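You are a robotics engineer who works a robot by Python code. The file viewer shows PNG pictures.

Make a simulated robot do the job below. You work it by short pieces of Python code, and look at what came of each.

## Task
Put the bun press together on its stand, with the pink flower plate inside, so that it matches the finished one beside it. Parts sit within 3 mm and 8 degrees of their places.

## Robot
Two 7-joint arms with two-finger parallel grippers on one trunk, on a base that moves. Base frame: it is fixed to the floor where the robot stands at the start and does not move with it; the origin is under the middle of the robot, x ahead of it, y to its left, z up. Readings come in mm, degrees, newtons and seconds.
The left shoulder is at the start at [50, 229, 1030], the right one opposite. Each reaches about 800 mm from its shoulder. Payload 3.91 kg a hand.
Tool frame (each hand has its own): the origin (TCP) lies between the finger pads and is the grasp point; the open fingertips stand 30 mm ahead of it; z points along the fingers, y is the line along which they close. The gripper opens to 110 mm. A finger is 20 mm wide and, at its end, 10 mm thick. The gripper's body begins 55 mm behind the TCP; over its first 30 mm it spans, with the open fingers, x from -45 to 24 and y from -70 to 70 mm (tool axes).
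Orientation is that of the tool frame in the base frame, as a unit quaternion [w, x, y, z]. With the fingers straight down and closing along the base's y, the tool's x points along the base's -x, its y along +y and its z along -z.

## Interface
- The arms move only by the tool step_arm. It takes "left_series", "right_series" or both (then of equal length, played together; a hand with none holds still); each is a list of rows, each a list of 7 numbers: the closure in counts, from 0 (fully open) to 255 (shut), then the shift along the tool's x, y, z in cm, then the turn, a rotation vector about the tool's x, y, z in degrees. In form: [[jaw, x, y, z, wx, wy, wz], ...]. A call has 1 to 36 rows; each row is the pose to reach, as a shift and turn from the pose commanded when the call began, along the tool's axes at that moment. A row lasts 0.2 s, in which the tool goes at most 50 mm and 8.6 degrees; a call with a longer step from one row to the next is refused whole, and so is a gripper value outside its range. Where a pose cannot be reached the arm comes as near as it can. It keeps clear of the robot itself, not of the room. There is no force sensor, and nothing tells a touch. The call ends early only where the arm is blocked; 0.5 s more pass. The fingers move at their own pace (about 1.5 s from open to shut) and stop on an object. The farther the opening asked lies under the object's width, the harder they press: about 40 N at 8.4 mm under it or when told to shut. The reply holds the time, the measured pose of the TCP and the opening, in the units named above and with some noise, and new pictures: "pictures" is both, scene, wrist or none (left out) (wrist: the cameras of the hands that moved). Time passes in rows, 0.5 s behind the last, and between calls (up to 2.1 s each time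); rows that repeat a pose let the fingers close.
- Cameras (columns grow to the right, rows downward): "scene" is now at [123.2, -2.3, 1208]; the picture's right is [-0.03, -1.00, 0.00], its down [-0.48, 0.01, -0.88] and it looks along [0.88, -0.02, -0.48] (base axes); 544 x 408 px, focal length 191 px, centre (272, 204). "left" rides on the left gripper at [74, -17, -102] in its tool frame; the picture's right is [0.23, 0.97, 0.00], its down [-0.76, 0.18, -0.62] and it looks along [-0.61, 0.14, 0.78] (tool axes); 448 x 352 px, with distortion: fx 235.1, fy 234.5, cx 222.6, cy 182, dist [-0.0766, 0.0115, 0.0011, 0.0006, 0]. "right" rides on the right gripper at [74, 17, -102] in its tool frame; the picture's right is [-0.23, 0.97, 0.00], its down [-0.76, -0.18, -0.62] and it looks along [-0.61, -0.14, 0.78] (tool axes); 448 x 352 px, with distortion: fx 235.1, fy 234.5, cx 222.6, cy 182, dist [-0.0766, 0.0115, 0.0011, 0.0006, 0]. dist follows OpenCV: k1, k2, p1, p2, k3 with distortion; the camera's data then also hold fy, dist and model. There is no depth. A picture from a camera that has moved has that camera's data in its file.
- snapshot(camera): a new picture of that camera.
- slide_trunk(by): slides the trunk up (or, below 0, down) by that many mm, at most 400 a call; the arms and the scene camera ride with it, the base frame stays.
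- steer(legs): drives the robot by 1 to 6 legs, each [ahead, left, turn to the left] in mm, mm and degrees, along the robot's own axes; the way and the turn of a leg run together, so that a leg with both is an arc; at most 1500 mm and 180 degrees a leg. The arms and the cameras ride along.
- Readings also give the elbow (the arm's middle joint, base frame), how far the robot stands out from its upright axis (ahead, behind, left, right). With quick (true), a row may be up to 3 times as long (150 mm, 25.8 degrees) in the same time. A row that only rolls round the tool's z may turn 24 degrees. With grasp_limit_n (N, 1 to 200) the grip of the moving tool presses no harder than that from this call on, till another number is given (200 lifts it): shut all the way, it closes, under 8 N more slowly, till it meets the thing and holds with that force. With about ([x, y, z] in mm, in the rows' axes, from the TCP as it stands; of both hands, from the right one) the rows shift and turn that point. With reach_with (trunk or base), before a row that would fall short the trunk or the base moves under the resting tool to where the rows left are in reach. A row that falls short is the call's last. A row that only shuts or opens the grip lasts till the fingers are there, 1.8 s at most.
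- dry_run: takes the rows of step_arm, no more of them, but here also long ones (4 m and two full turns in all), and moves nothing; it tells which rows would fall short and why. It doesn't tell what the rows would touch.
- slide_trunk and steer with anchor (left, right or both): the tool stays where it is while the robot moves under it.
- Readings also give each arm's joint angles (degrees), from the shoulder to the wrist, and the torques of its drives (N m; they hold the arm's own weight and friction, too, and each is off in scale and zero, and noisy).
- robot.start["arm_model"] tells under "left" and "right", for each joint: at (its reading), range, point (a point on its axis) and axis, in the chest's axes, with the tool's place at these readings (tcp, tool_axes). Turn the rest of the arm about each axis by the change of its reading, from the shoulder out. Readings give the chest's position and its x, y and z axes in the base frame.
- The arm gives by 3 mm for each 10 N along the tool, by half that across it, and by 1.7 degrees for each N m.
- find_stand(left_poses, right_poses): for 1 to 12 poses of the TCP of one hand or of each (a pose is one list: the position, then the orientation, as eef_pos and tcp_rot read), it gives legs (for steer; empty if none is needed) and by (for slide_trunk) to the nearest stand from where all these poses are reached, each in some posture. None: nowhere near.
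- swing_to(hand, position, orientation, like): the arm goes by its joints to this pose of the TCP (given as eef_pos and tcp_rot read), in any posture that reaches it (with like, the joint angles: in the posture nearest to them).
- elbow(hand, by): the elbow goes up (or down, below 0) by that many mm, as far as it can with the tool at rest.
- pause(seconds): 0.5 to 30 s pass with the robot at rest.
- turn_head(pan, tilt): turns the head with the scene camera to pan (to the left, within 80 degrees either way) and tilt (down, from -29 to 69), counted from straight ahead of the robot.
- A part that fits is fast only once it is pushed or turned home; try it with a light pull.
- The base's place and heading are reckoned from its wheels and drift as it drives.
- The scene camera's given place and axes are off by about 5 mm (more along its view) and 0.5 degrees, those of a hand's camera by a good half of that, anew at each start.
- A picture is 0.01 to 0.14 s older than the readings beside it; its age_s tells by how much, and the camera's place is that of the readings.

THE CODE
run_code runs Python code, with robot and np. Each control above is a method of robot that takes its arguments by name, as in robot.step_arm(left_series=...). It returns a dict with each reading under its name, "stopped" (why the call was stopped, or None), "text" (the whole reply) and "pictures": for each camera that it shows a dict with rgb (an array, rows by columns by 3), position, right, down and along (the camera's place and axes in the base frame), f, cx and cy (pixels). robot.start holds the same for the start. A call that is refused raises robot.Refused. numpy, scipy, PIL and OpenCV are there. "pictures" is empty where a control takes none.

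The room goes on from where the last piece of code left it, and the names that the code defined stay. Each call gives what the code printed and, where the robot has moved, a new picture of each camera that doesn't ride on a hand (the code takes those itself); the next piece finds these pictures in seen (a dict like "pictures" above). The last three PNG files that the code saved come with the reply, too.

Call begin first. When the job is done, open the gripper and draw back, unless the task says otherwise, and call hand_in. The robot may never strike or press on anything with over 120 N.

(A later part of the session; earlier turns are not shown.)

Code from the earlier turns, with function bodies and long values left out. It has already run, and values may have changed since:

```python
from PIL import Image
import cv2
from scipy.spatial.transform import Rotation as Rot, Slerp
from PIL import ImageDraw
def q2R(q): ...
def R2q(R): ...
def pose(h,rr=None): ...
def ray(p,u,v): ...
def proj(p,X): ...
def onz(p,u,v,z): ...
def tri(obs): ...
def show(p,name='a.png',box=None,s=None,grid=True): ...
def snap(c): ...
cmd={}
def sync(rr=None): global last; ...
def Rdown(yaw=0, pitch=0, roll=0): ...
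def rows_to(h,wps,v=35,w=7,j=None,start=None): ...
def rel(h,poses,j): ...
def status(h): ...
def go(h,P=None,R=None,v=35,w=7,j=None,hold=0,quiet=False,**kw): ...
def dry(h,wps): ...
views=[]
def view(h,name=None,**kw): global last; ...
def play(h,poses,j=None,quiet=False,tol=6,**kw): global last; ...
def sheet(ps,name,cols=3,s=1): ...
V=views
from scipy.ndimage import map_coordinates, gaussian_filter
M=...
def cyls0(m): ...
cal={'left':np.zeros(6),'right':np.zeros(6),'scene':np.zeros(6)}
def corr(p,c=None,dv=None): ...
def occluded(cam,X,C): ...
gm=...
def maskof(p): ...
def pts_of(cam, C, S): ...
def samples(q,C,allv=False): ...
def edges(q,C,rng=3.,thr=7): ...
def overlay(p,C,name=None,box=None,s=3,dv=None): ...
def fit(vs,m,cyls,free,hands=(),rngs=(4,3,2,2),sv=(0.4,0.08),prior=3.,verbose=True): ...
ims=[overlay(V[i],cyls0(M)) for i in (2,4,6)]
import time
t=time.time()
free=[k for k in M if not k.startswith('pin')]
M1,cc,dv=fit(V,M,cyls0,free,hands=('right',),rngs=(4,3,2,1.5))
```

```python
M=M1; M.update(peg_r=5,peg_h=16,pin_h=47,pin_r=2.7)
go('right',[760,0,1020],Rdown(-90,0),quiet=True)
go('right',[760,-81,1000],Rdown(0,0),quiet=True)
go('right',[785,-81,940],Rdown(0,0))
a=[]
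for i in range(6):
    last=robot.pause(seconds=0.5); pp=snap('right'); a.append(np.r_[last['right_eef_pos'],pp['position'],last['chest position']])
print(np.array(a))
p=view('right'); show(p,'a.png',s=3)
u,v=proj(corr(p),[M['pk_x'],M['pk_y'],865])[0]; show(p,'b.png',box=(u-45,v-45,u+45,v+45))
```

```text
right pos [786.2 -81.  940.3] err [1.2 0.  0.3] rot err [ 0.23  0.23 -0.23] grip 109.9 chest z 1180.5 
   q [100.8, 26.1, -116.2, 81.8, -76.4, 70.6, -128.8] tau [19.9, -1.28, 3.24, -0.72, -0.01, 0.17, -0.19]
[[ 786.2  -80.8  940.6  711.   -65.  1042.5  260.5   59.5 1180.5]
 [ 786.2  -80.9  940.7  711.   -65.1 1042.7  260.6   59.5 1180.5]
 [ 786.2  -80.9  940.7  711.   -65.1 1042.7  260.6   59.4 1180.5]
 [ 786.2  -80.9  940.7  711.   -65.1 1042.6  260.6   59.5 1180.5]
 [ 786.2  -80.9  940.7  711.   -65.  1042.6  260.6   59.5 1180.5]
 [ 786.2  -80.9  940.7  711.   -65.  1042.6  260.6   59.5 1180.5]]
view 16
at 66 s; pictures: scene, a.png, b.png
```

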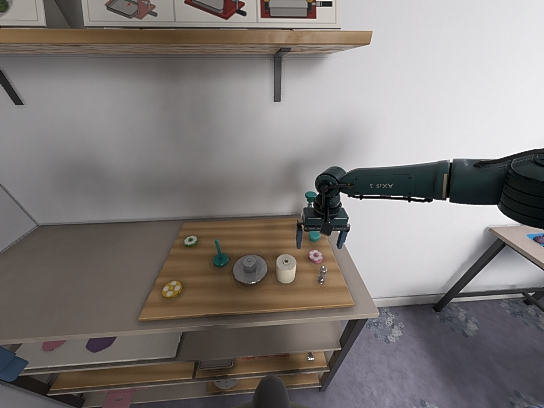

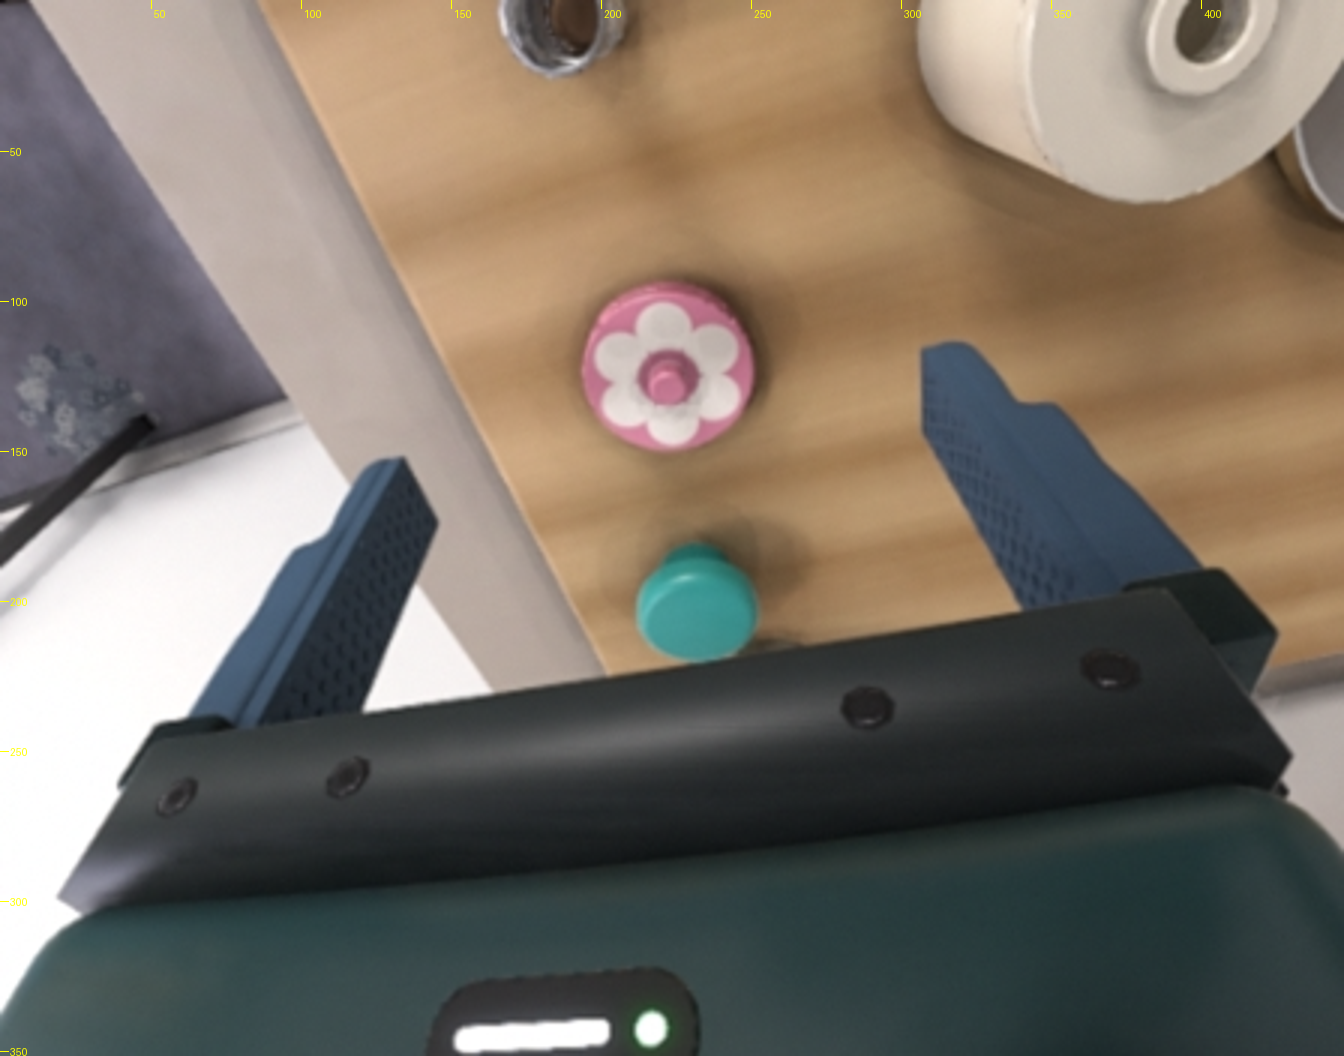

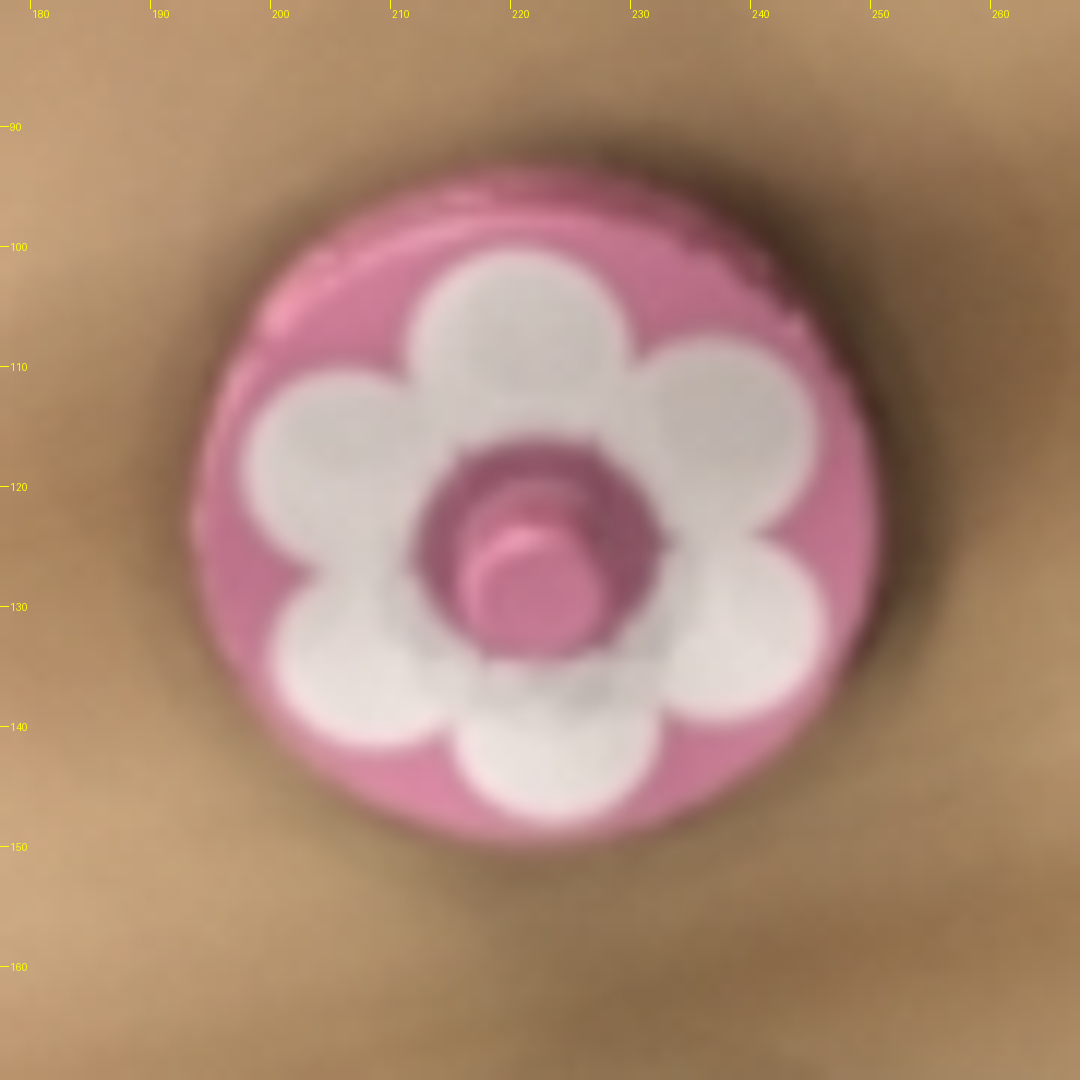

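```python
def mount(h):
    vs=[p for p in views if p['h']==h]
    t=np.array([p['R'].T@(p['position']-p['P']) for p in vs]); A=Rot.from_matrix([p['R'].T@np.c_[p['right'],p['down'],p['along']] for p in vs]).mean().as_matrix()
    return t,A
t,A=mount('right'); print(t.mean(0),t.std(0),A.round(4).tolist())
MT={'right':(np.array([74.,17,-102]),A)}
def tcp_from_cam(p,corrected=False):
    t,A=MT[p['h']]; q=corr(p,np.zeros(6),p.get('dv') if corrected else None)
    R=np.c_[q['right'],q['down'],q['along']]@A.T
    return q['position']-R@t,R
# compare reading and camera-derived TCP, and the fitted one
for p in V[:16]:
    a,Ra=tcp_from_cam(p); b,Rb=tcp_from_cam(p,True); print(p['P']-a, b-a, Rot.from_matrix(p['R']@Ra.T).as_rotvec(degrees=True),Rot.from_matrix(Rb@Ra.T).as_rotvec(degrees=True))
p=V[16]; P,R=tcp_from_cam(p); q=corr(p)
im=show(p,None,(60,90,400,250),4); d=ImageDraw.Draw(im)
for sy in(-1,1):
    for sx in(-1,1):
        for zz in np.arange(30,-50,-5):
            for yy in (55,65) if zz==30 else (55,):
                u,v=proj(q,P+R@[10*sx,yy*sy,zz])[0]; x,y=(u-60+.5)*4,(v-90+.5)*4; d.ellipse([x-1.5,y-1.5,x+1.5,y+1.5],fill=(255,0,0))
im.save('a.png')
```

```text
[  73.83   17.09 -102.77] [0.98 0.72 0.71] [[-0.227, -0.7617, -0.6069], [0.9739, -0.1776, -0.1414], [-0.0001, -0.6232, 0.7821]]
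[0.2  0.21 0.21] [0.6  0.22 0.38] [-0.02 -0.07 -0.01] [ 0.05 -0.09  0.01]
[-0.11  0.06 -1.58] [-0.37 -0.57 -0.36] [ 0.02 -0.03  0.03] [-0.03  0.07 -0.06]
[-1.27 -0.28 -0.19] [-0.74  0.2   0.17] [-0.03  0.1   0.01] [-0.    0.07 -0.03]
[ 0.44 -0.19 -0.79] [-0.06  0.16  0.13] [ 0.03 -0.12 -0.11] [ 0.01 -0.02  0.01]
[0.76 0.11 0.57] [0.   0.28 0.1 ] [-0.19 -0.13 -0.08] [-0.08 -0.02  0.04]
[ 0.69  0.29 -0.96] [ 0.1  -0.08  0.45] [-0.1   0.06 -0.05] [ 0.   -0.05 -0.01]
[ 0.5  -0.6  -0.72] [ 0.36 -0.21 -0.05] [ 0.03  0.15 -0.15] [-0.02 -0.03 -0.06]
[ 1.76  0.42 -2.53] [ 0.51 -0.41 -0.14] [-0.05 -0.03 -0.05] [-0.05 -0.04  0.  ]
[ 0.44  0.22 -0.08] [ 0.05 -0.29  0.25] [-0.17  0.01 -0.05] [-0.03 -0.   -0.02]
[ 0.06  0.31 -1.28] [-0.26  0.17 -0.3 ] [ 0.    0.14 -0.  ] [0.02 0.04 0.02]
[-0.3   1.34 -0.16] [-0.02  0.29  0.14] [ 0.03 -0.15  0.06] [ 0.02 -0.01  0.01]
[-1.24  1.35 -1.24] [-0.73  0.32 -0.2 ] [ 0.09 -0.12  0.08] [ 0.04  0.08 -0.02]
[ 0.96 -0.01 -0.36] [ 0.28 -0.65  0.15] [-0.09 -0.04  0.02] [-0.08 -0.02  0.06]
[-0.63  0.14 -1.03] [ 0.49  0.22 -0.12] [-0.07 -0.18 -0.07] [ 0.01 -0.07 -0.02]
[ 0.74  1.28 -1.4 ] [ 0.2  -0.75 -0.43] [-0.05  0.03  0.07] [-0.08 -0.03  0.02]
[ 0.22  2.11 -1.28] [-0.22  0.54 -0.14] [-0.05 -0.04 -0.06] [0.05 0.01 0.01]
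at 66 s; pictures: a.png
```

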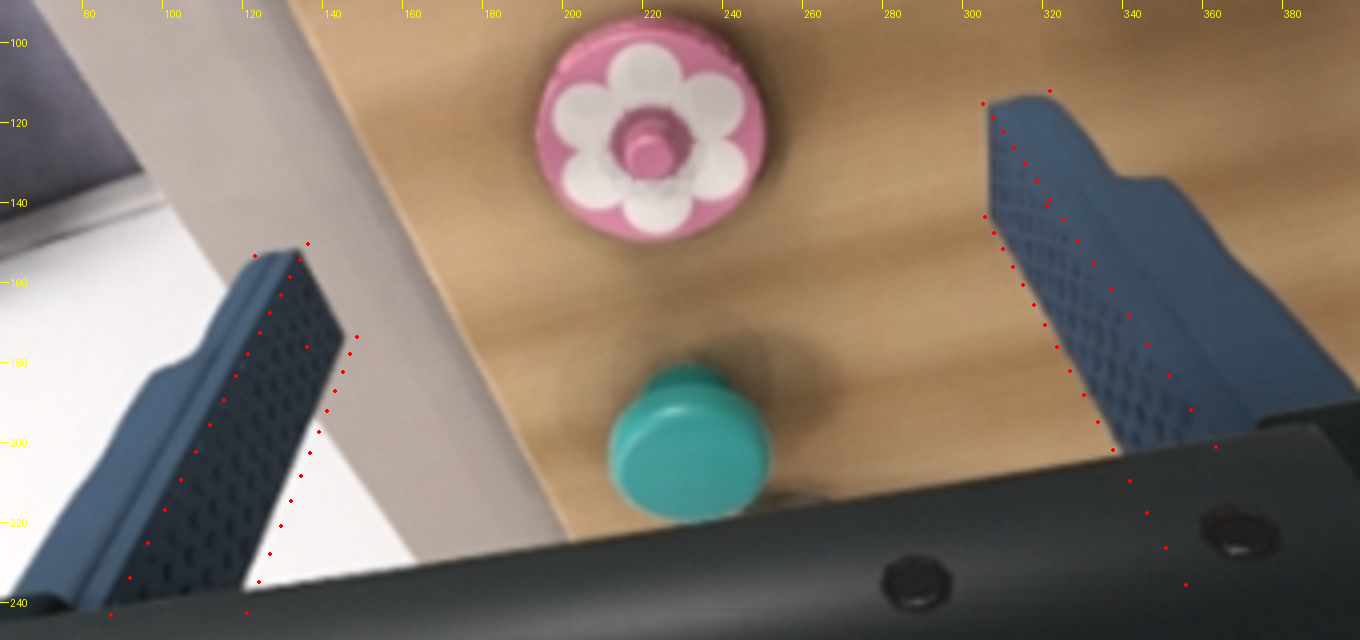

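```python
MT['right']=(np.array([73.9,17.1,-102.5]),MT['right'][1])
go('right',[785,-81,990],Rdown(0,0),quiet=True)
planL=[([650,330,1040],Rdown(0,0)),([770,190,1030],Rdown(0,0)),([760,180,1020],Rdown(-45,0)),([750,170,1020],Rdown(-90,0)),([720,260,1020],Rdown(-70,25)),([690,275,940],Rdown(-70,52))]
rr=dry('left',planL)
if 'every row' in rr['text']:
    n0=len(views)
    for i,(P,R) in enumerate(planL):
        go('left',P,R)
        if i: view('left')
    sheet(views[n0:],'a.png'); overlay(views[-1],cyls0(M),'b.png')
```

```text
every row is in reach
left pos [ 651.   329.5 1040.2] err [ 1.  -0.5  0.2] rot err [ 0.11  0.   -0.11] grip 110.1 chest z 1182.9 
   q [103.3, 64.8, -96.3, 118.5, 97.6, -92.5, 53.6] tau [6.05, -2.62, 5.22, -0.76, -0.09, 0.13, -0.08]
left pos [ 771.4  190.5 1030.5] err [1.4 0.5 0.5] rot err [ 0.11  0.   -0.11] grip 110.1 chest z 1183.2 
   q [98.4, 30.5, -95.6, 86.4, 97.3, -89.3, 55.6] tau [9.79, -0.74, 5.18, -0.58, -0.09, 0.1, -0.01]
view 17
left pos [ 760.3  180.7 1019.2] err [ 0.3  0.7 -0.8] rot err [ 0.06 -0.15  0.08] grip 110.1 chest z 1186.1 
   q [96.4, 30.4, -95.1, 89.2, 95.4, -88.2, 13.7] tau [9.86, -0.38, 5.03, -1.21, -0.09, 0.05, -0.03]
view 18
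left pos [ 751.5  170.2 1019.2] err [ 1.5  0.2 -0.8] rot err [ 0.16 -0.32 -0.16] grip 110.1 chest z 1182.1 
   q [96.1, 29.8, -93.6, 91.1, 95.0, -89.3, -28.8] tau [9.53, -1.38, 5.37, -0.87, -0.01, -0.14, -0.05]
view 19
left pos [ 720.3  260.8 1018.4] err [ 0.3  0.8 -1.6] rot err [ 0.15 -0.16  0.22] grip 110.1 chest z 1179.8 
   q [89.8, 60.9, -87.7, 109.7, 99.8, -68.7, -22.4] tau [7.49, -1.35, 5.41, -0.7, 0.15, 0.29, -0.08]
view 20
left pos [690.5 275.6 939. ] err [ 0.5  0.6 -1. ] rot err [0.02 0.17 0.03] grip 110.1 chest z 1179.8 
   q [65.2, 74.9, -85.2, 112.2, 120.5, -35.6, -58.4] tau [5.88, 3.8, 5.43, 0.39, 0.36, 0.34, -0.01]
view 21
at 79 s; pictures: scene, a.png, b.png
```

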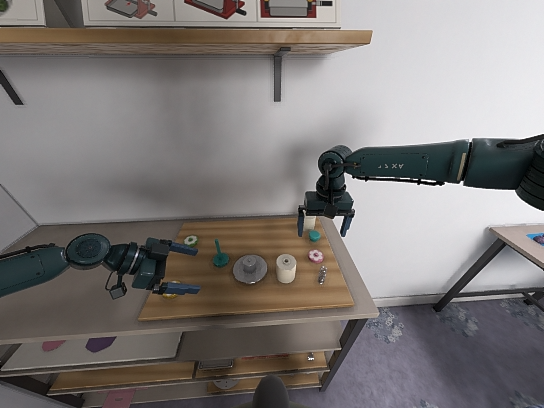

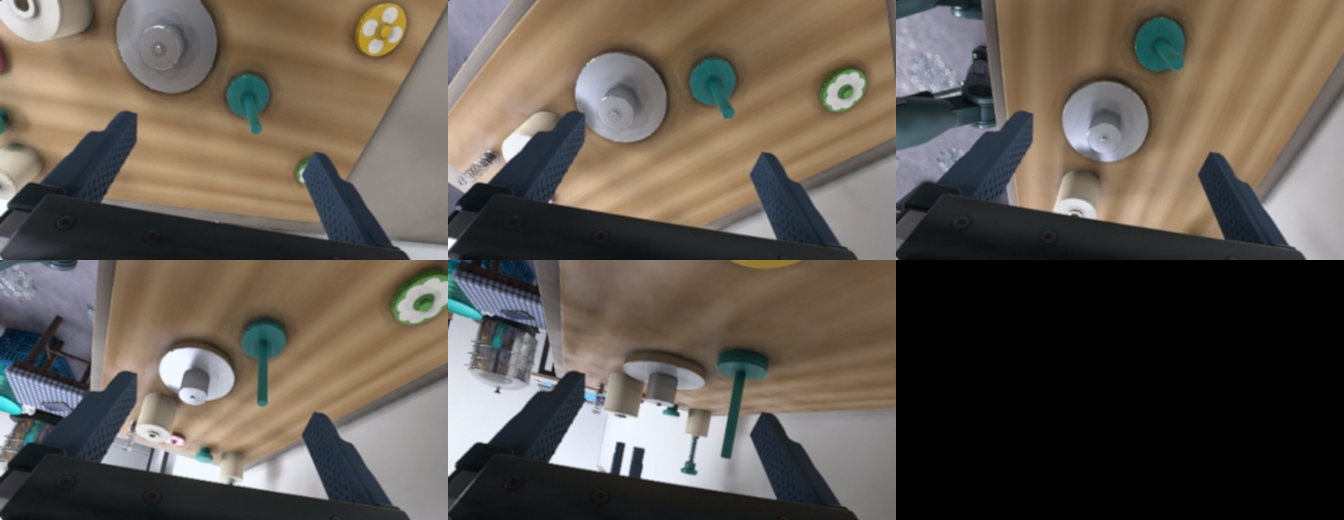

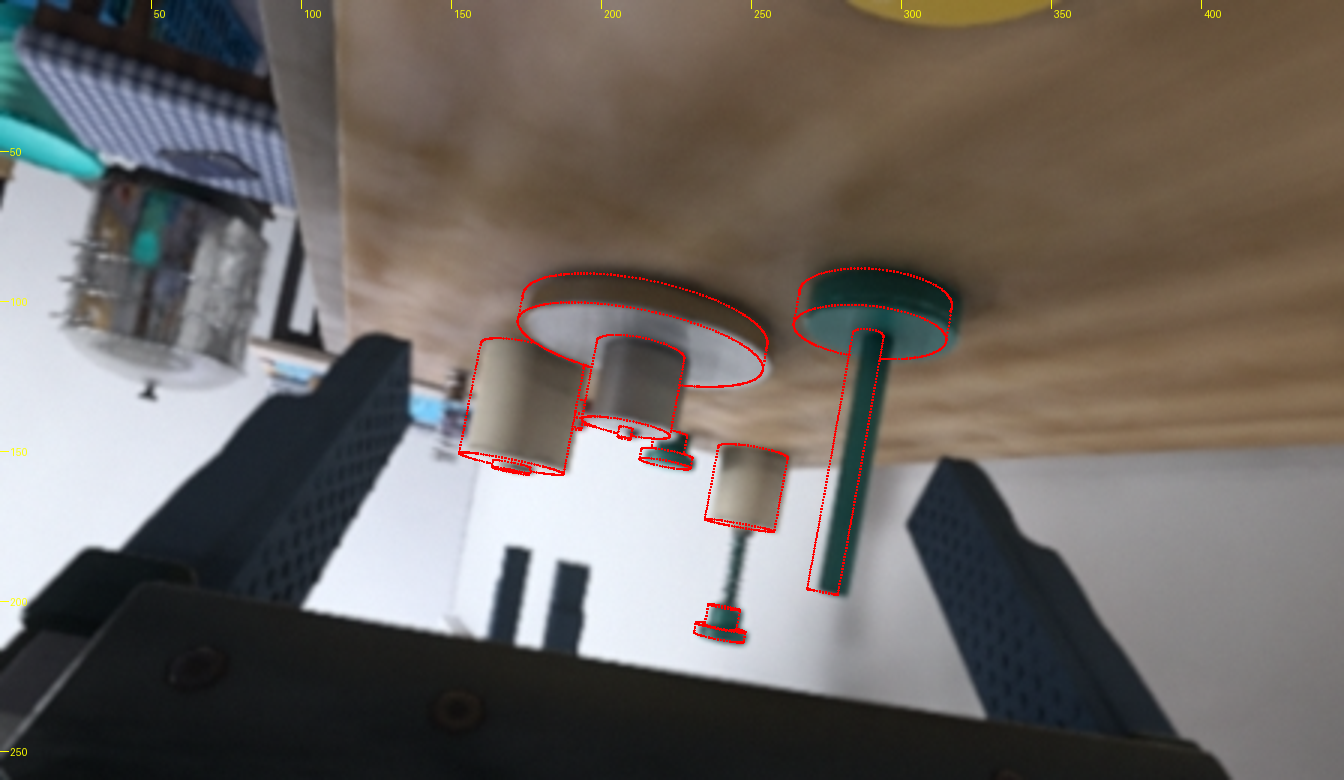

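```python
def cyls1(m): return [c if c[0]!='peg' else c[:6]+('x',) for c in cyls0(m)]
free=[k for k in M if not k.startswith('pin') and not k.startswith('peg')]
M2,cc,dv=fit(V,M,cyls1,free,hands=('right','left'),rngs=(4,3,2,1.5,1.5))
cal.update(cc); M=M2
for p,d in zip(V,dv): p['dv']=d
print(dv[16:])
t,A=mount('left'); print(t.mean(0),t.std(0)); MT['left']=(np.array([73.9,-17.1,-102.5]),A)
overlay(V[21],cyls0(M),'a.png',box=(140,70,340,220),s=7); overlay(V[16],cyls0(M),'b.png'); overlay(V[3],cyls0(M),'c.png',box=(120,70,320,190),s=7)
```

```text
n 6557 med res 0.216 zb=854.78(0.34) st_x=743.27(0.18) st_y=123.84(0.19) st_r=50.22(0.08) st_h=10.54(0.15) po_r=18.15(0.07) po_h=43.03(0.20) pl_x=777.54(0.23) pl_y=219.15(0.28) pl_r=23.53(0.09) pl_h=10.92(0.21) rod_r=4.69(0.06) rod_h=93.15(0.31) ba_x=727.22(0.16) ba_y=19.20(0.16) ba_r=27.51(0.05) ba_h=58.72(0.18) co_r=9.80(0.07) co_h=62.48(0.22) ho_r=5.47(0.09) pk_x=791.54(0.24) pk_y=-81.31(0.26) pk_r=23.33(0.12) pk_h=8.94(0.36) kn_x=870.60(0.33) kn_y=-89.76(0.29) nk_r=12.52(0.22) nk_h=16.18(0.35) kn_r=19.66(0.13) kn_h=23.93(0.38) fi_x=937.11(0.37) fi_y=-74.96(0.31) fi_h=147.78(0.50)
right [ 1.52 -0.53 -2.99 -0.29  0.13 -0.16] [0.24 0.37 0.4  0.05 0.06 0.05]
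left [-3.3   0.35  0.66  0.03  0.05 -0.14] [0.49 0.51 0.58 0.08 0.09 0.08]
dv rms [0.35 0.23 0.25 0.04 0.05 0.03]
[[ 0.42 -0.07 -0.15  0.    0.05 -0.01]
 [ 0.49  0.17  0.14 -0.03  0.08  0.02]
 [-0.12  0.02  0.12 -0.01 -0.02 -0.01]
 [ 0.24 -0.09 -0.37  0.03  0.04  0.01]
 [-0.78  0.17  0.21 -0.05 -0.11 -0.04]
 [ 0.11 -0.26 -0.08  0.05  0.01  0.03]]
[  73.95  -16.9  -101.86] [0.62 0.61 0.69]
at 79 s; pictures: a.png, b.png, c.png
```

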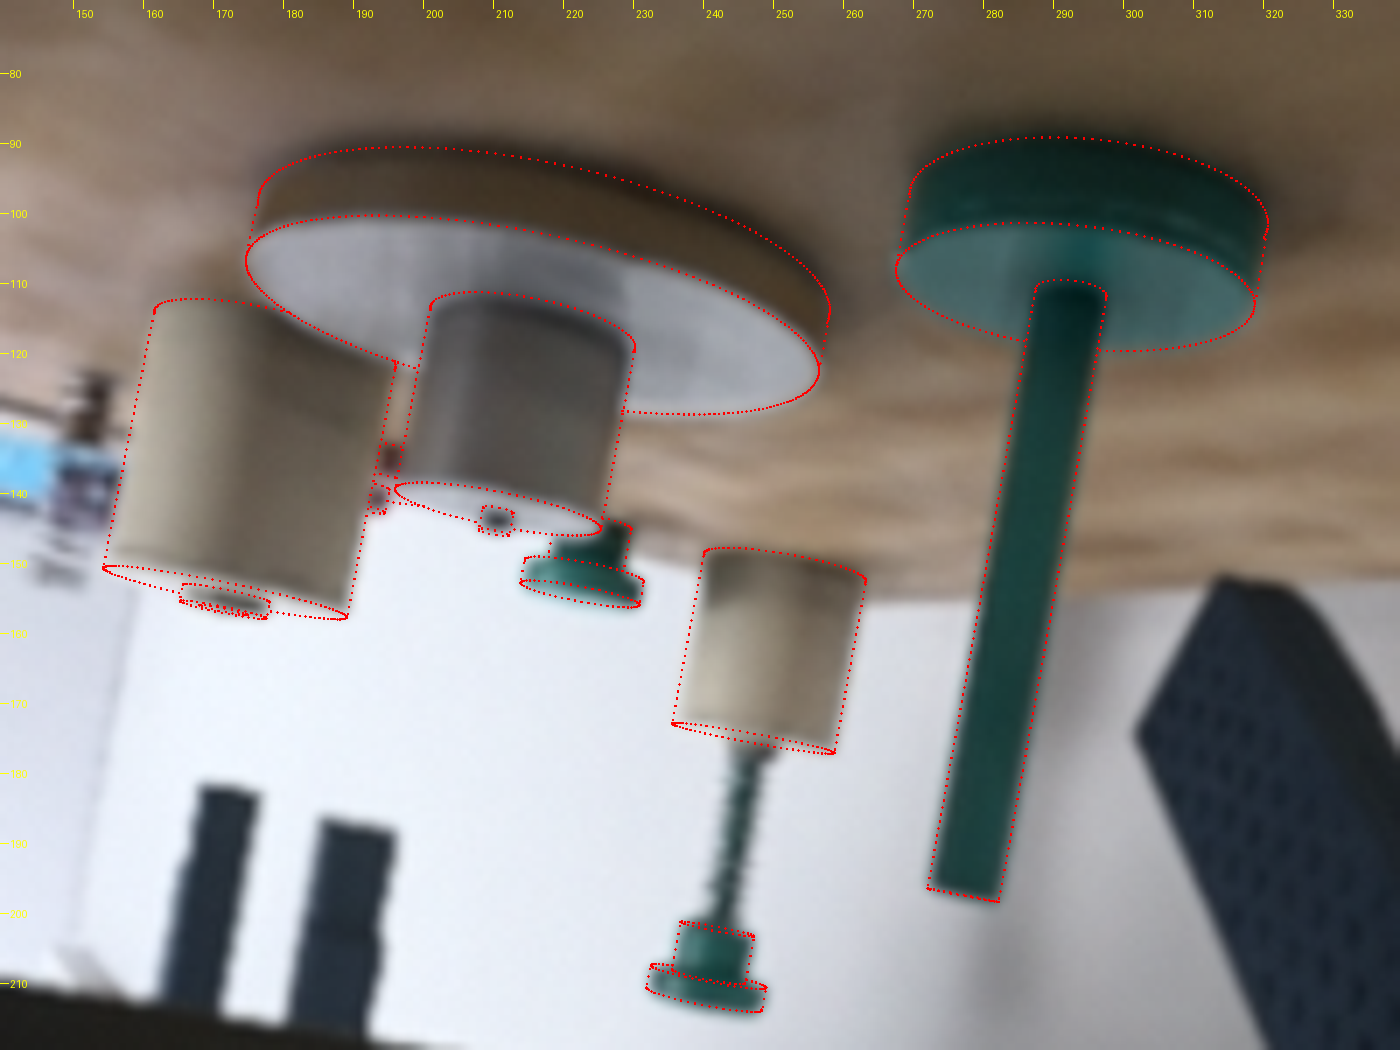

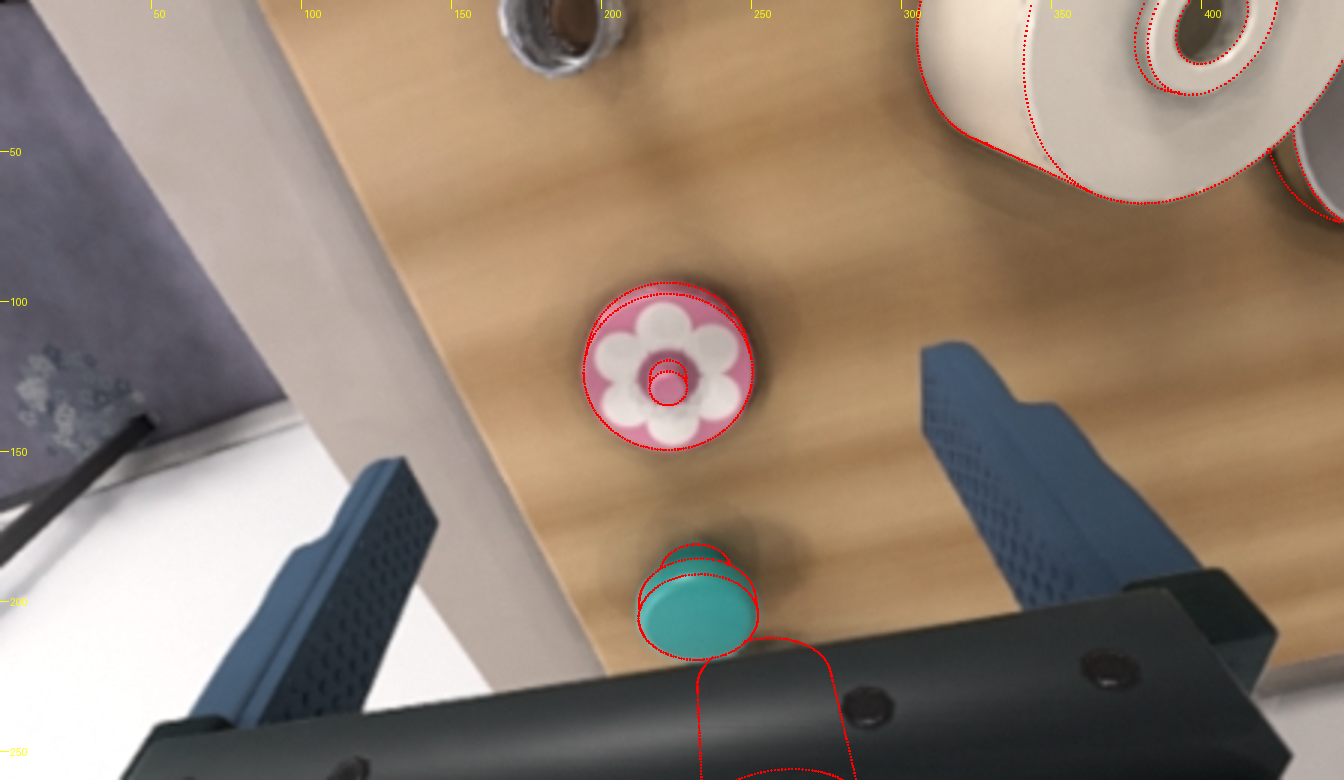

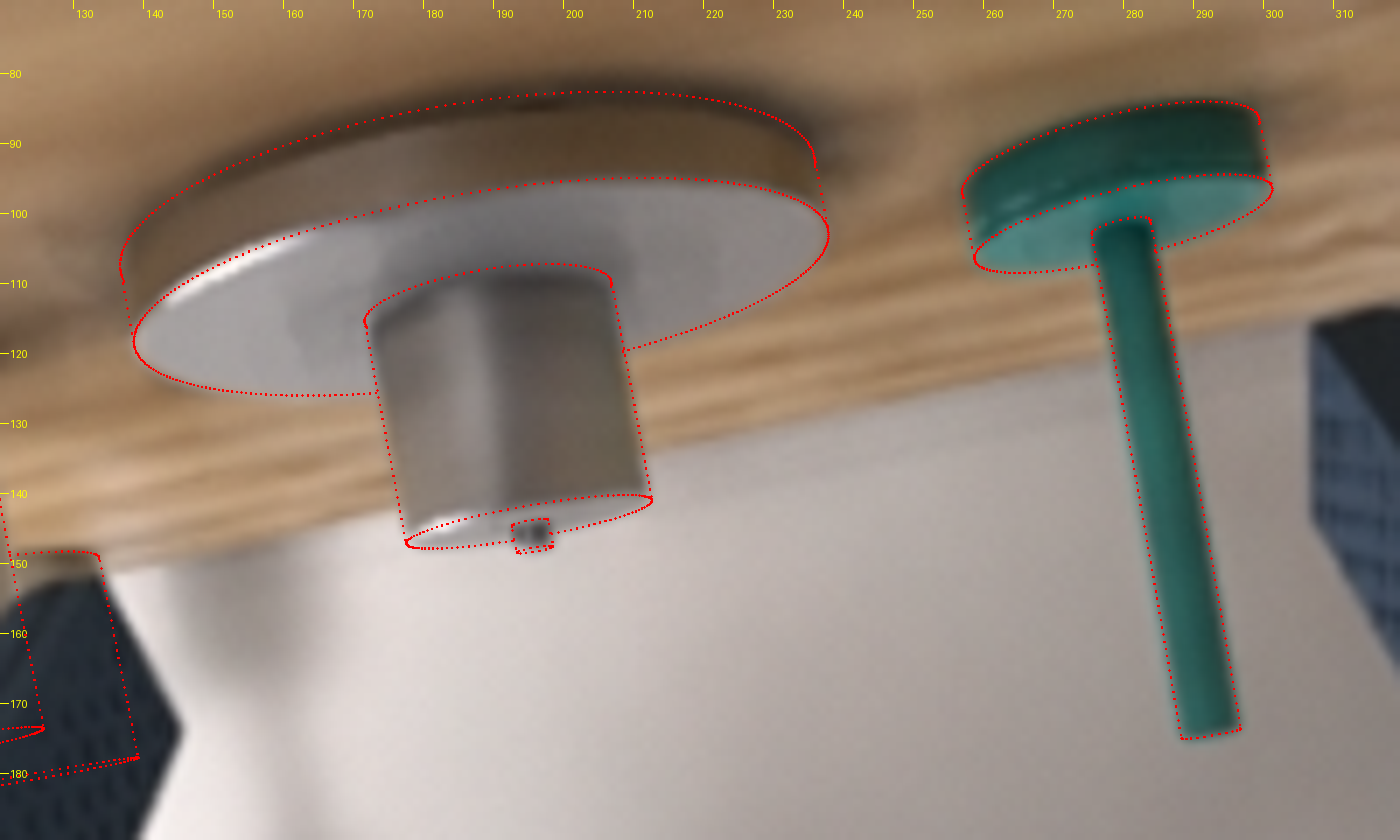

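```python
MT['right']=(np.array([73.9,17.1,-102.3]),MT['right'][1]); MT['left']=(np.array([73.9,-17.1,-102.3]),MT['left'][1])
def cam(h):
    p=dict(snap(h)); p['h']=h; p['P'],p['R']=pose(h); return p
def true(h):
    return tcp_from_cam(cam(h))
def J(w): return int(round(255*(1-w/110.)))
def settle(h,P,R,n=3,tol=0.3,v=30,**kw):
    P=np.array(P,float)
    for i in range(n):
        Pt,Rt=true(h); e=np.linalg.norm(Pt-P); a=np.degrees(Rot.from_matrix(Rt@R.T).magnitude())
        if e<tol and a<0.12: break
        cmd[h]=(Pt,Rt); go(h,P,R,v=v,hold=1,quiet=True,**kw)
    Pt,Rt=true(h); print('settle',h,i,'at',Pt,'err',Pt-P,'rot',Rot.from_matrix(Rt@R.T).as_rotvec(degrees=True),'grip',last[h+'_grip_width'])
    return Pt,Rt
def grip(h,w,n=1,**kw):
    play(h,[cmd[h]]*n,j=J(w),quiet=True,**kw); print('grip',h,last[h+'_grip_width'])
ZB=855.4
grip('right',68)
R0=Rdown()
settle('right',[M['pk_x'],M['pk_y'],915],R0)
settle('right',[M['pk_x'],M['pk_y'],893],R0,v=10)
p=cam('right'); overlay(p,cyls0(M),'a.png')
```

```text
grip right 68.3
settle right 2 at [791.19 -80.59 915.35] err [-0.34  0.72  0.35] rot [-0.35 -0.35  0.26] grip 68.3
settle right 2 at [791.02 -82.98 892.61] err [-0.52 -1.67 -0.39] rot [-0.38  0.4  -0.23] grip 68.3
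at 84 s; pictures: scene, a.png
```

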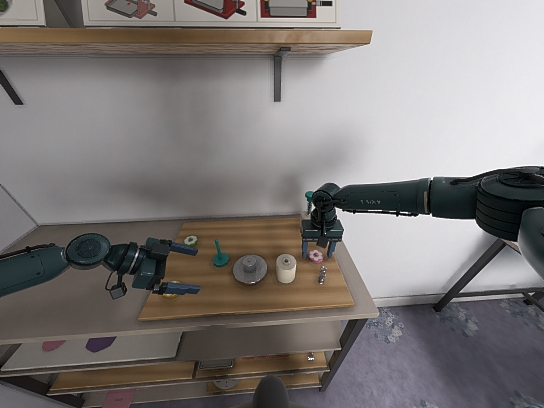

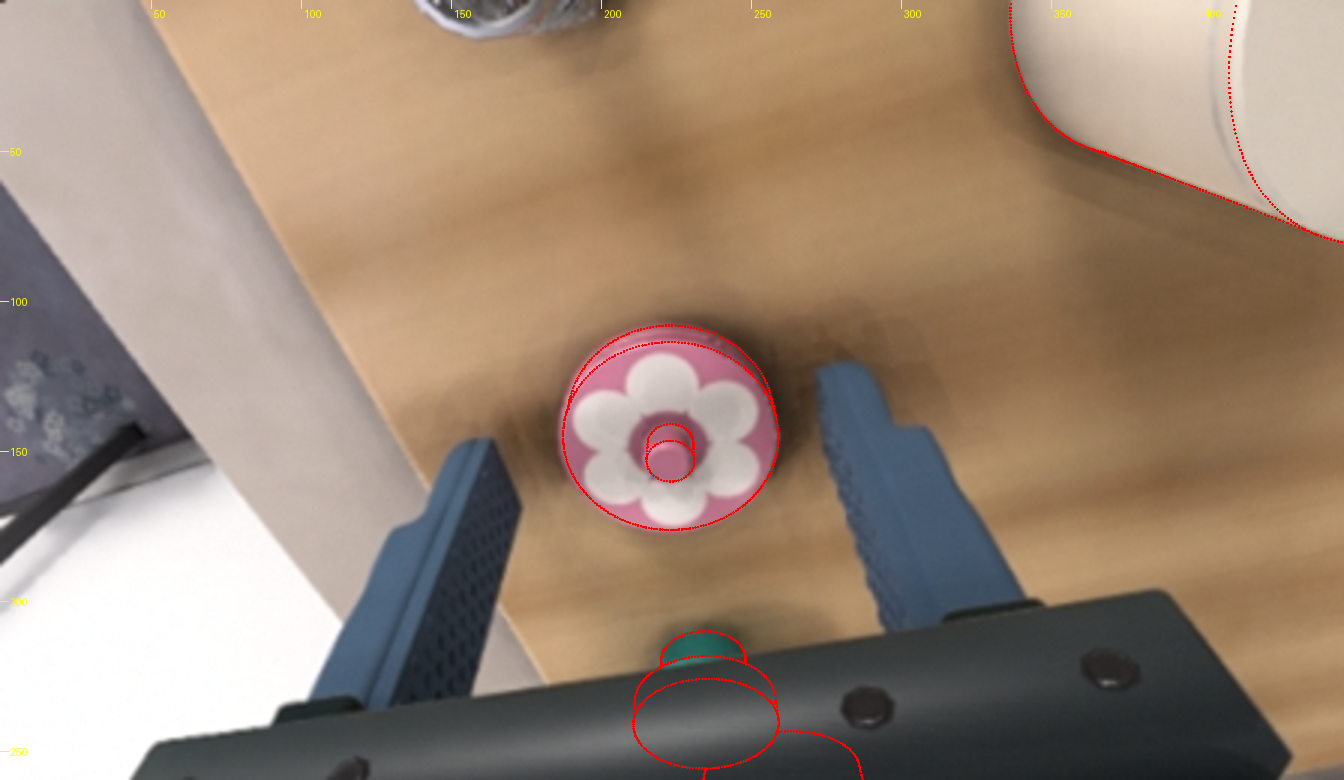

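```python
def cylsP(m): return [c for c in cyls1(m) if c[0] in('pk','nk','kn')]
def vis(p,cy=cyls1,m=None,sv=(1.5,0.03)):
    _,_,dv=fit([p],m or M,cy,[],rngs=(4,2.5,1.5),sv=sv,verbose=False); p['dv']=dv[0]; return tcp_from_cam(p,True)
go('right',[M['pk_x'],M['pk_y'],915],R0,quiet=True)
base=cmd['right'][0].copy()
def log(tag):
    p=cam('right'); a,Ra=tcp_from_cam(p); b,Rb=vis(p)
    print(tag,'cmd',cmd['right'][0]-base,'read',p['P']-base,'cam',a-base,'vis',b-base,'rot',Rot.from_matrix(Ra@R0.T).as_rotvec(degrees=True),'ch',np.array(last['chest position']))
log('0')
for i in range(2):
    last=robot.pause(seconds=1); log('p')
for d in [(0,0,0),(0,0,0),(1,0,0),(2,0,0),(2,1,0),(2,2,0),(1,2,0),(0,1,0),(0,0,0),(0,0,-1),(0,0,-2)]:
    go('right',base+d,R0,quiet=True); log('m')
    last=robot.pause(seconds=1); log(' p')
```

```text
0 cmd [0. 0. 0.] read [-0.14  0.11 -0.9 ] cam [ 0.24  0.4  -0.43] vis [-0.61 -0.55 -0.69] rot [-0.36  0.27 -0.13] ch [ 259.8   59.6 1179.6]
p cmd [0. 0. 0.] read [ 0.06  0.31 -0.8 ] cam [ 0.39  0.66 -0.26] vis [-0.21 -0.38 -0.67] rot [-0.36  0.29 -0.16] ch [ 259.8   59.6 1179.6]
p cmd [0. 0. 0.] read [ 0.06  0.31 -0.8 ] cam [ 0.4   0.66 -0.26] vis [-0.19 -0.39 -0.65] rot [-0.36  0.29 -0.16] ch [ 259.8   59.5 1179.6]
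m cmd [0. 0. 0.] read [ 0.06  0.21 -0.8 ] cam [ 0.4   0.66 -0.26] vis [-0.19 -0.41 -0.67] rot [-0.36  0.29 -0.16] ch [ 259.8   59.5 1179.6]
 p cmd [0. 0. 0.] read [ 0.06  0.21 -0.8 ] cam [ 0.4   0.56 -0.26] vis [-0.2  -0.42 -0.66] rot [-0.36  0.29 -0.17] ch [ 259.8   59.5 1179.6]
m cmd [0. 0. 0.] read [ 0.06  0.21 -0.8 ] cam [ 0.4   0.56 -0.26] vis [-0.19 -0.41 -0.67] rot [-0.36  0.29 -0.16] ch [ 259.8   59.5 1179.6]
 p cmd [0. 0. 0.] read [ 0.06  0.31 -0.8 ] cam [ 0.4   0.66 -0.26] vis [-0.2  -0.4  -0.65] rot [-0.36  0.29 -0.16] ch [ 259.8   59.5 1179.6]
m cmd [1. 0. 0.] read [0.26 1.21 1.3 ] cam [ 0.35 -0.02 -0.17] vis [ 0.93 -0.65 -0.4 ] rot [-0.35  0.37 -0.15] ch [ 259.8   59.5 1179.6]
 p cmd [1. 0. 0.] read [0.06 1.41 1.2 ] cam [ 0.24  0.1  -0.28] vis [ 0.83 -0.4  -0.61] rot [-0.35  0.38 -0.14] ch [ 259.8   59.5 1179.6]
m cmd [2. 0. 0.] read [ 2.56 -0.89 -0.3 ] cam [ 2.73  0.49 -0.68] vis [ 1.97 -0.65 -0.51] rot [-0.3   0.37 -0.22] ch [ 259.8   59.5 1179.6]
 p cmd [2. 0. 0.] read [ 2.36 -0.69 -0.4 ] cam [ 2.52  0.64 -0.8 ] vis [ 1.75 -0.37 -0.6 ] rot [-0.3   0.39 -0.18] ch [ 259.8   59.5 1179.6]
m cmd [2. 1. 0.] read [ 2.76  2.51 -0.4 ] cam [2.75 1.06 0.5 ] vis [ 1.8   0.52 -0.5 ] rot [-0.37  0.32 -0.15] ch [ 259.8   59.6 1179.6]
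 p cmd [2. 1. 0.] read [ 2.76  2.61 -0.5 ] cam [2.73 1.17 0.39] vis [ 1.74  0.68 -0.58] rot [-0.37  0.33 -0.15] ch [ 259.8   59.5 1179.6]
m cmd [2. 2. 0.] read [ 2.76  2.61 -0.5 ] cam [2.73 1.17 0.39] vis [ 1.75  0.67 -0.57] rot [-0.37  0.33 -0.15] ch [ 259.8   59.6 1179.6]
 p cmd [2. 2. 0.] read [ 1.76  2.01 -0.5 ] cam [ 2.49  1.64 -1.3 ] vis [ 1.76  1.58 -0.6 ] rot [-0.26  0.45 -0.23] ch [ 259.8   59.5 1179.6]
m cmd [1. 2. 0.] read [-0.94  1.11 -0.5 ] cam [1.19 1.48 0.13] vis [ 0.53  1.02 -0.8 ] rot [-0.33  0.29 -0.18] ch [ 259.7   59.5 1179.6]
 p cmd [1. 2. 0.] read [-0.64  0.91 -0.4 ] cam [1.5  1.33 0.25] vis [ 0.71  0.63 -0.55] rot [-0.34  0.28 -0.22] ch [ 259.8   59.6 1179.6]
m cmd [0. 1. 0.] read [-0.94  1.51 -0.2 ] cam [-0.36 -0.49  0.69] vis [-0.47 -0.19 -0.68] rot [-0.29  0.31 -0.21] ch [ 259.7   59.5 1179.6]
 p cmd [0. 1. 0.] read [-0.74  1.41 -0.1 ] cam [-0.15 -0.61  0.8 ] vis [-0.33 -0.44 -0.55] rot [-0.3   0.3  -0.23] ch [ 259.8   59.6 1179.6]
m cmd [0. 0. 0.] read [ 0.06 -0.49 -0.4 ] cam [ 0.72 -1.1  -0.31] vis [-0.3 -1.3 -0.7] rot [-0.34  0.32 -0.24] ch [ 259.8   59.5 1179.6]
 p cmd [0. 0. 0.] read [ 0.06 -0.59 -0.3 ] cam [ 0.72 -1.21 -0.2 ] vis [-0.28 -1.35 -0.64] rot [-0.34  0.32 -0.24] ch [ 259.8   59.6 1179.6]
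m cmd [ 0.  0. -1.] read [ 0.16  1.21 -1.  ] cam [ 0.28 -0.   -1.02] vis [-0.33 -0.33 -1.54] rot [-0.32  0.4  -0.19] ch [ 259.8   59.6 1179.6]
 p cmd [ 0.  0. -1.] read [ 0.16  1.21 -1.  ] cam [ 0.39 -0.02 -1.01] vis [-0.31 -0.41 -1.56] rot [-0.32  0.4  -0.2 ] ch [ 259.8   59.5 1179.6]
m cmd [ 0.  0. -2.] read [ 0.16  0.51 -2.  ] cam [-0.34  0.2  -1.63] vis [-0.18 -0.34 -2.44] rot [-0.45  0.37 -0.15] ch [ 259.8   59.5 1179.6]
 p cmd [ 0.  0. -2.] read [ 0.06  0.61 -2.1 ] cam [-0.44  0.3  -1.73] vis [-0.24 -0.2  -2.52] rot [-0.46  0.37 -0.14] ch [ 259.8   59.5 1179.6]
at 103 s; pictures: scene
```

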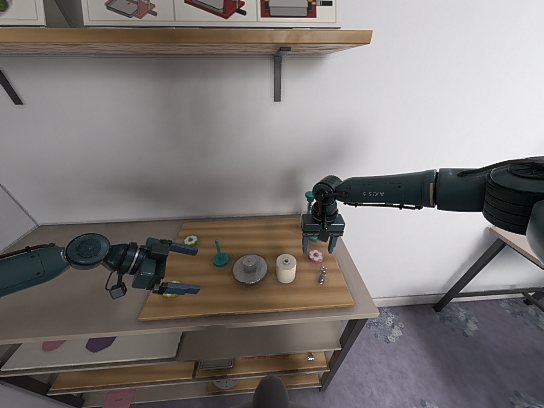

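```python
def nudge(h,d=(0,0,0),rv=(0,0,0),v=10,**kw):
    P,R=cmd[h]; return go(h,P+np.array(d,float),Rot.from_rotvec(rv,degrees=True).as_matrix()@R,v=v,quiet=True,**kw)
def rebase(h,dP,rv=(0,0,0)):
    # tell the tracker that the true pose differs from the tracked one
    P,R=cmd[h]; cmd[h]=(P+np.array(dP,float),Rot.from_rotvec(rv,degrees=True).as_matrix()@R)
def rest(s=0.7):
    global last
    last=robot.pause(seconds=s)
rebase('right',[-0.25,-0.4,-0.6],[-0.3,0.3,-0.15])
go('right',base,R0,quiet=True); rest(); log('lev')
go('right',[M['pk_x'],M['pk_y'],895],R0,v=8,quiet=True); rest(); log('low')
go('right',[M['pk_x'],M['pk_y'],887.2],R0,v=4,quiet=True); rest(); log('low')
p=cam('right'); vis(p); overlay(p,cyls0(M),'a.png',box=(130,80,330,220),s=6)
p=cam('left'); show(p,'b.png',box=(130,100,280,220))
```

```text
lev cmd [0. 0. 0.] read [0.76 0.01 0.2 ] cam [ 0.45 -0.74  0.5 ] vis [ 0.47 -0.55  0.37] rot [ 0.15 -0.19 -0.17] ch [ 259.8   59.6 1179.6]
low cmd [  0.   0. -20.] read [  0.96   0.81 -18.9 ] cam [  0.54  -0.13 -19.93] vis [  0.15  -0.09 -20.01] rot [ 0.19 -0.18 -0.13] ch [ 259.8   59.5 1179.6]
low cmd [  0.    0.  -27.8] read [  0.86   0.81 -27.8 ] cam [ -0.34   0.58 -26.77] vis [  0.24  -0.27 -27.52] rot [ 0.18 -0.14 -0.19] ch [ 259.8   59.6 1179.6]
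at 107 s; pictures: scene, a.png, b.png
```

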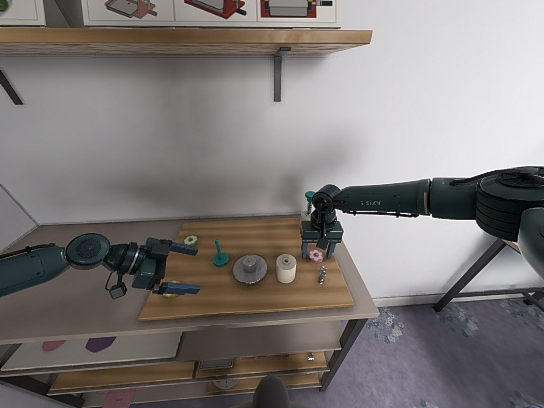

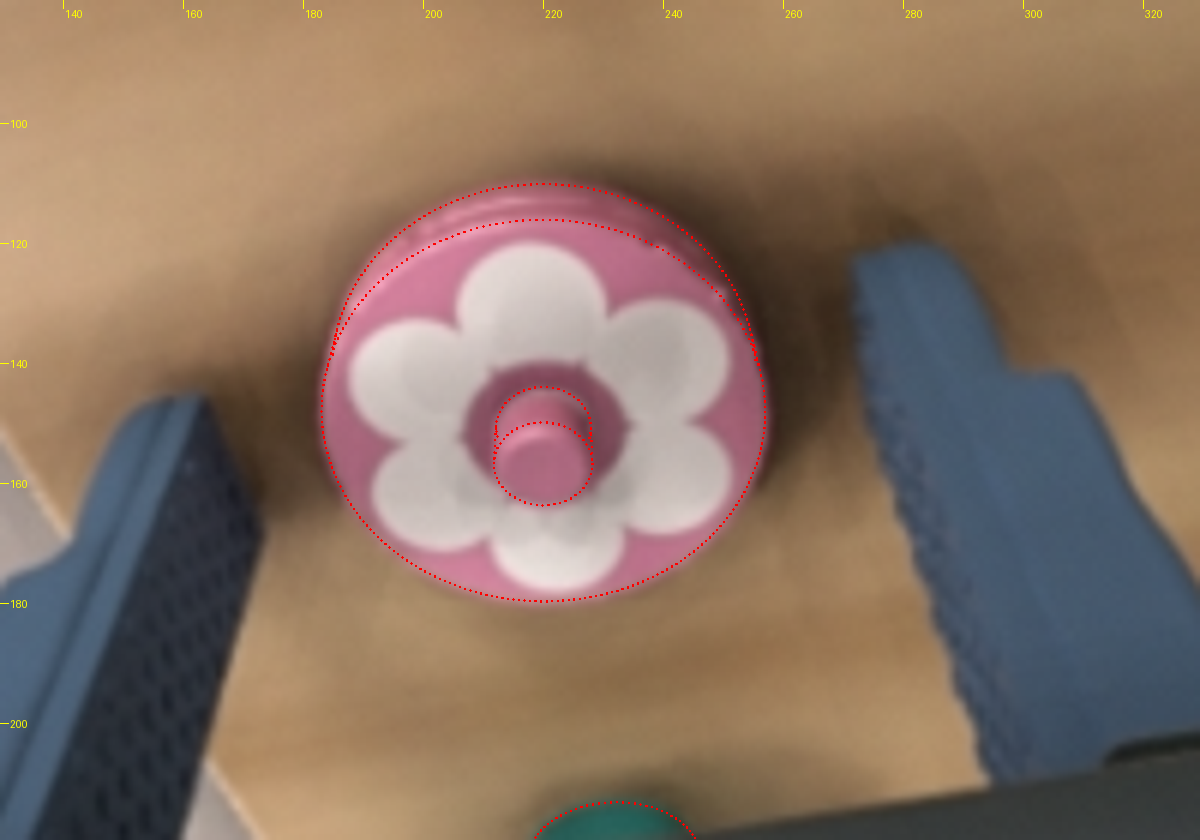

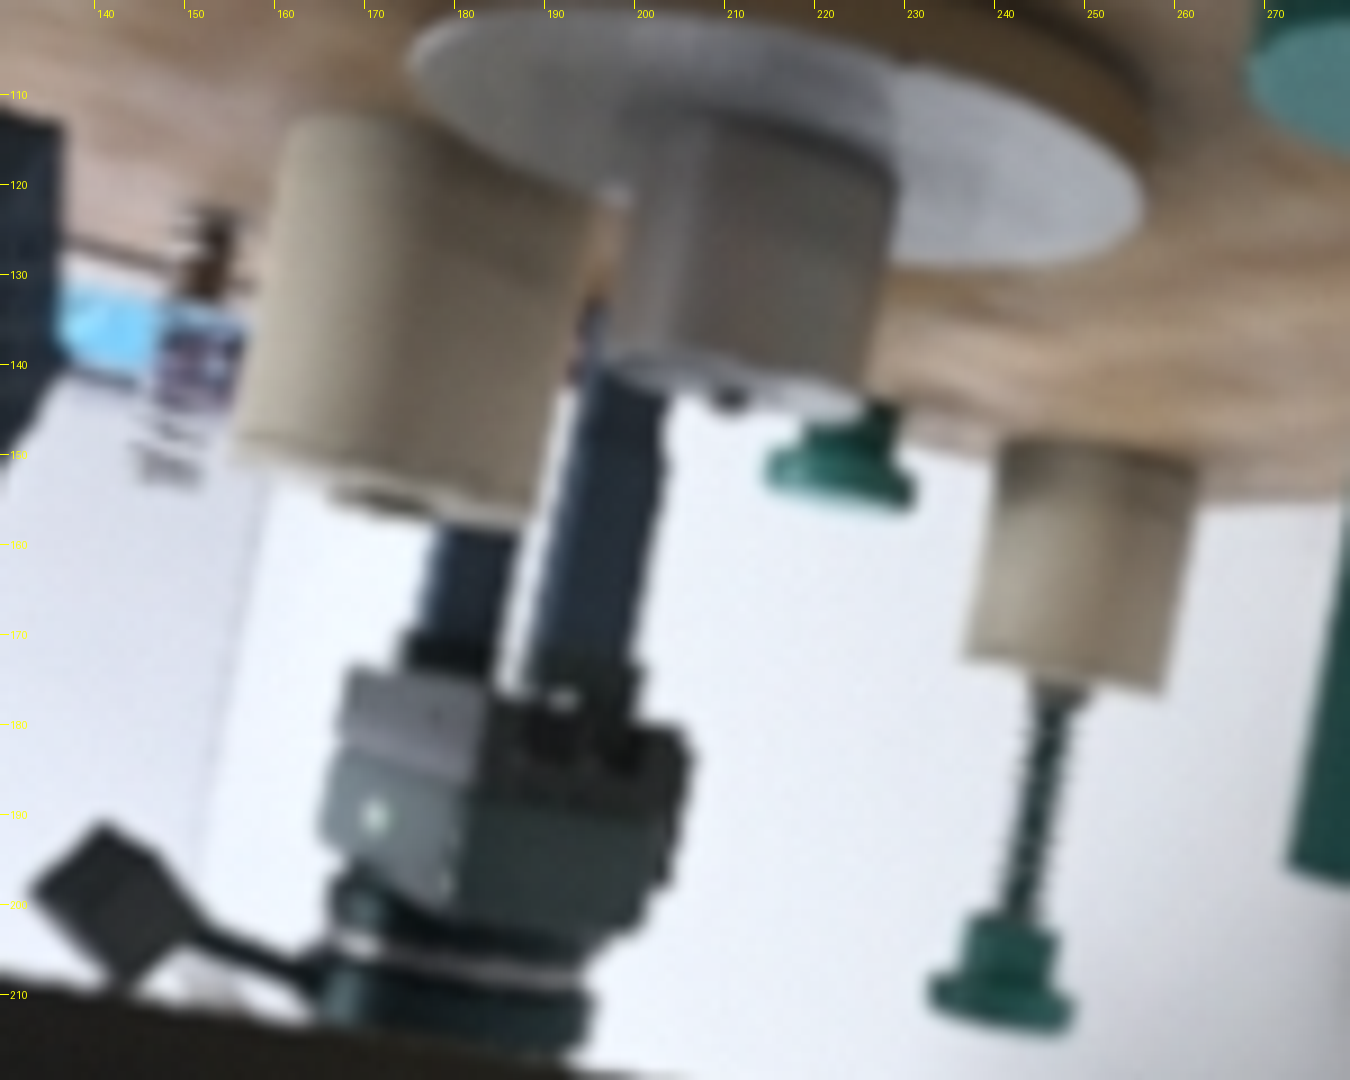

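```python
nudge('right',[-0.2,0.2,-0.6]); rest()
pA=cam('right'); PA,RA=vis(pA); print(PA)
grip('right',0,grasp_limit_n=20); rest(); print(last['right_grip_width'])
pB=cam('right'); pB['dv']=None
nudge('right',[0,0,20],v=5); rest(); print(last['right_grip_width'])
pC=cam('right')
ims=[show(p,None,(160,90,290,200),4) for p in (pA,pB,pC)]
im=Image.new('RGB',(1560,440)); [im.paste(a,(520*i,0)) for i,a in enumerate(ims)]; im.save('a.png')
```

```text
[791.76 -81.59 886.33]
grip right 45.9
45.9
45.9
at 112 s; pictures: scene, a.png
```

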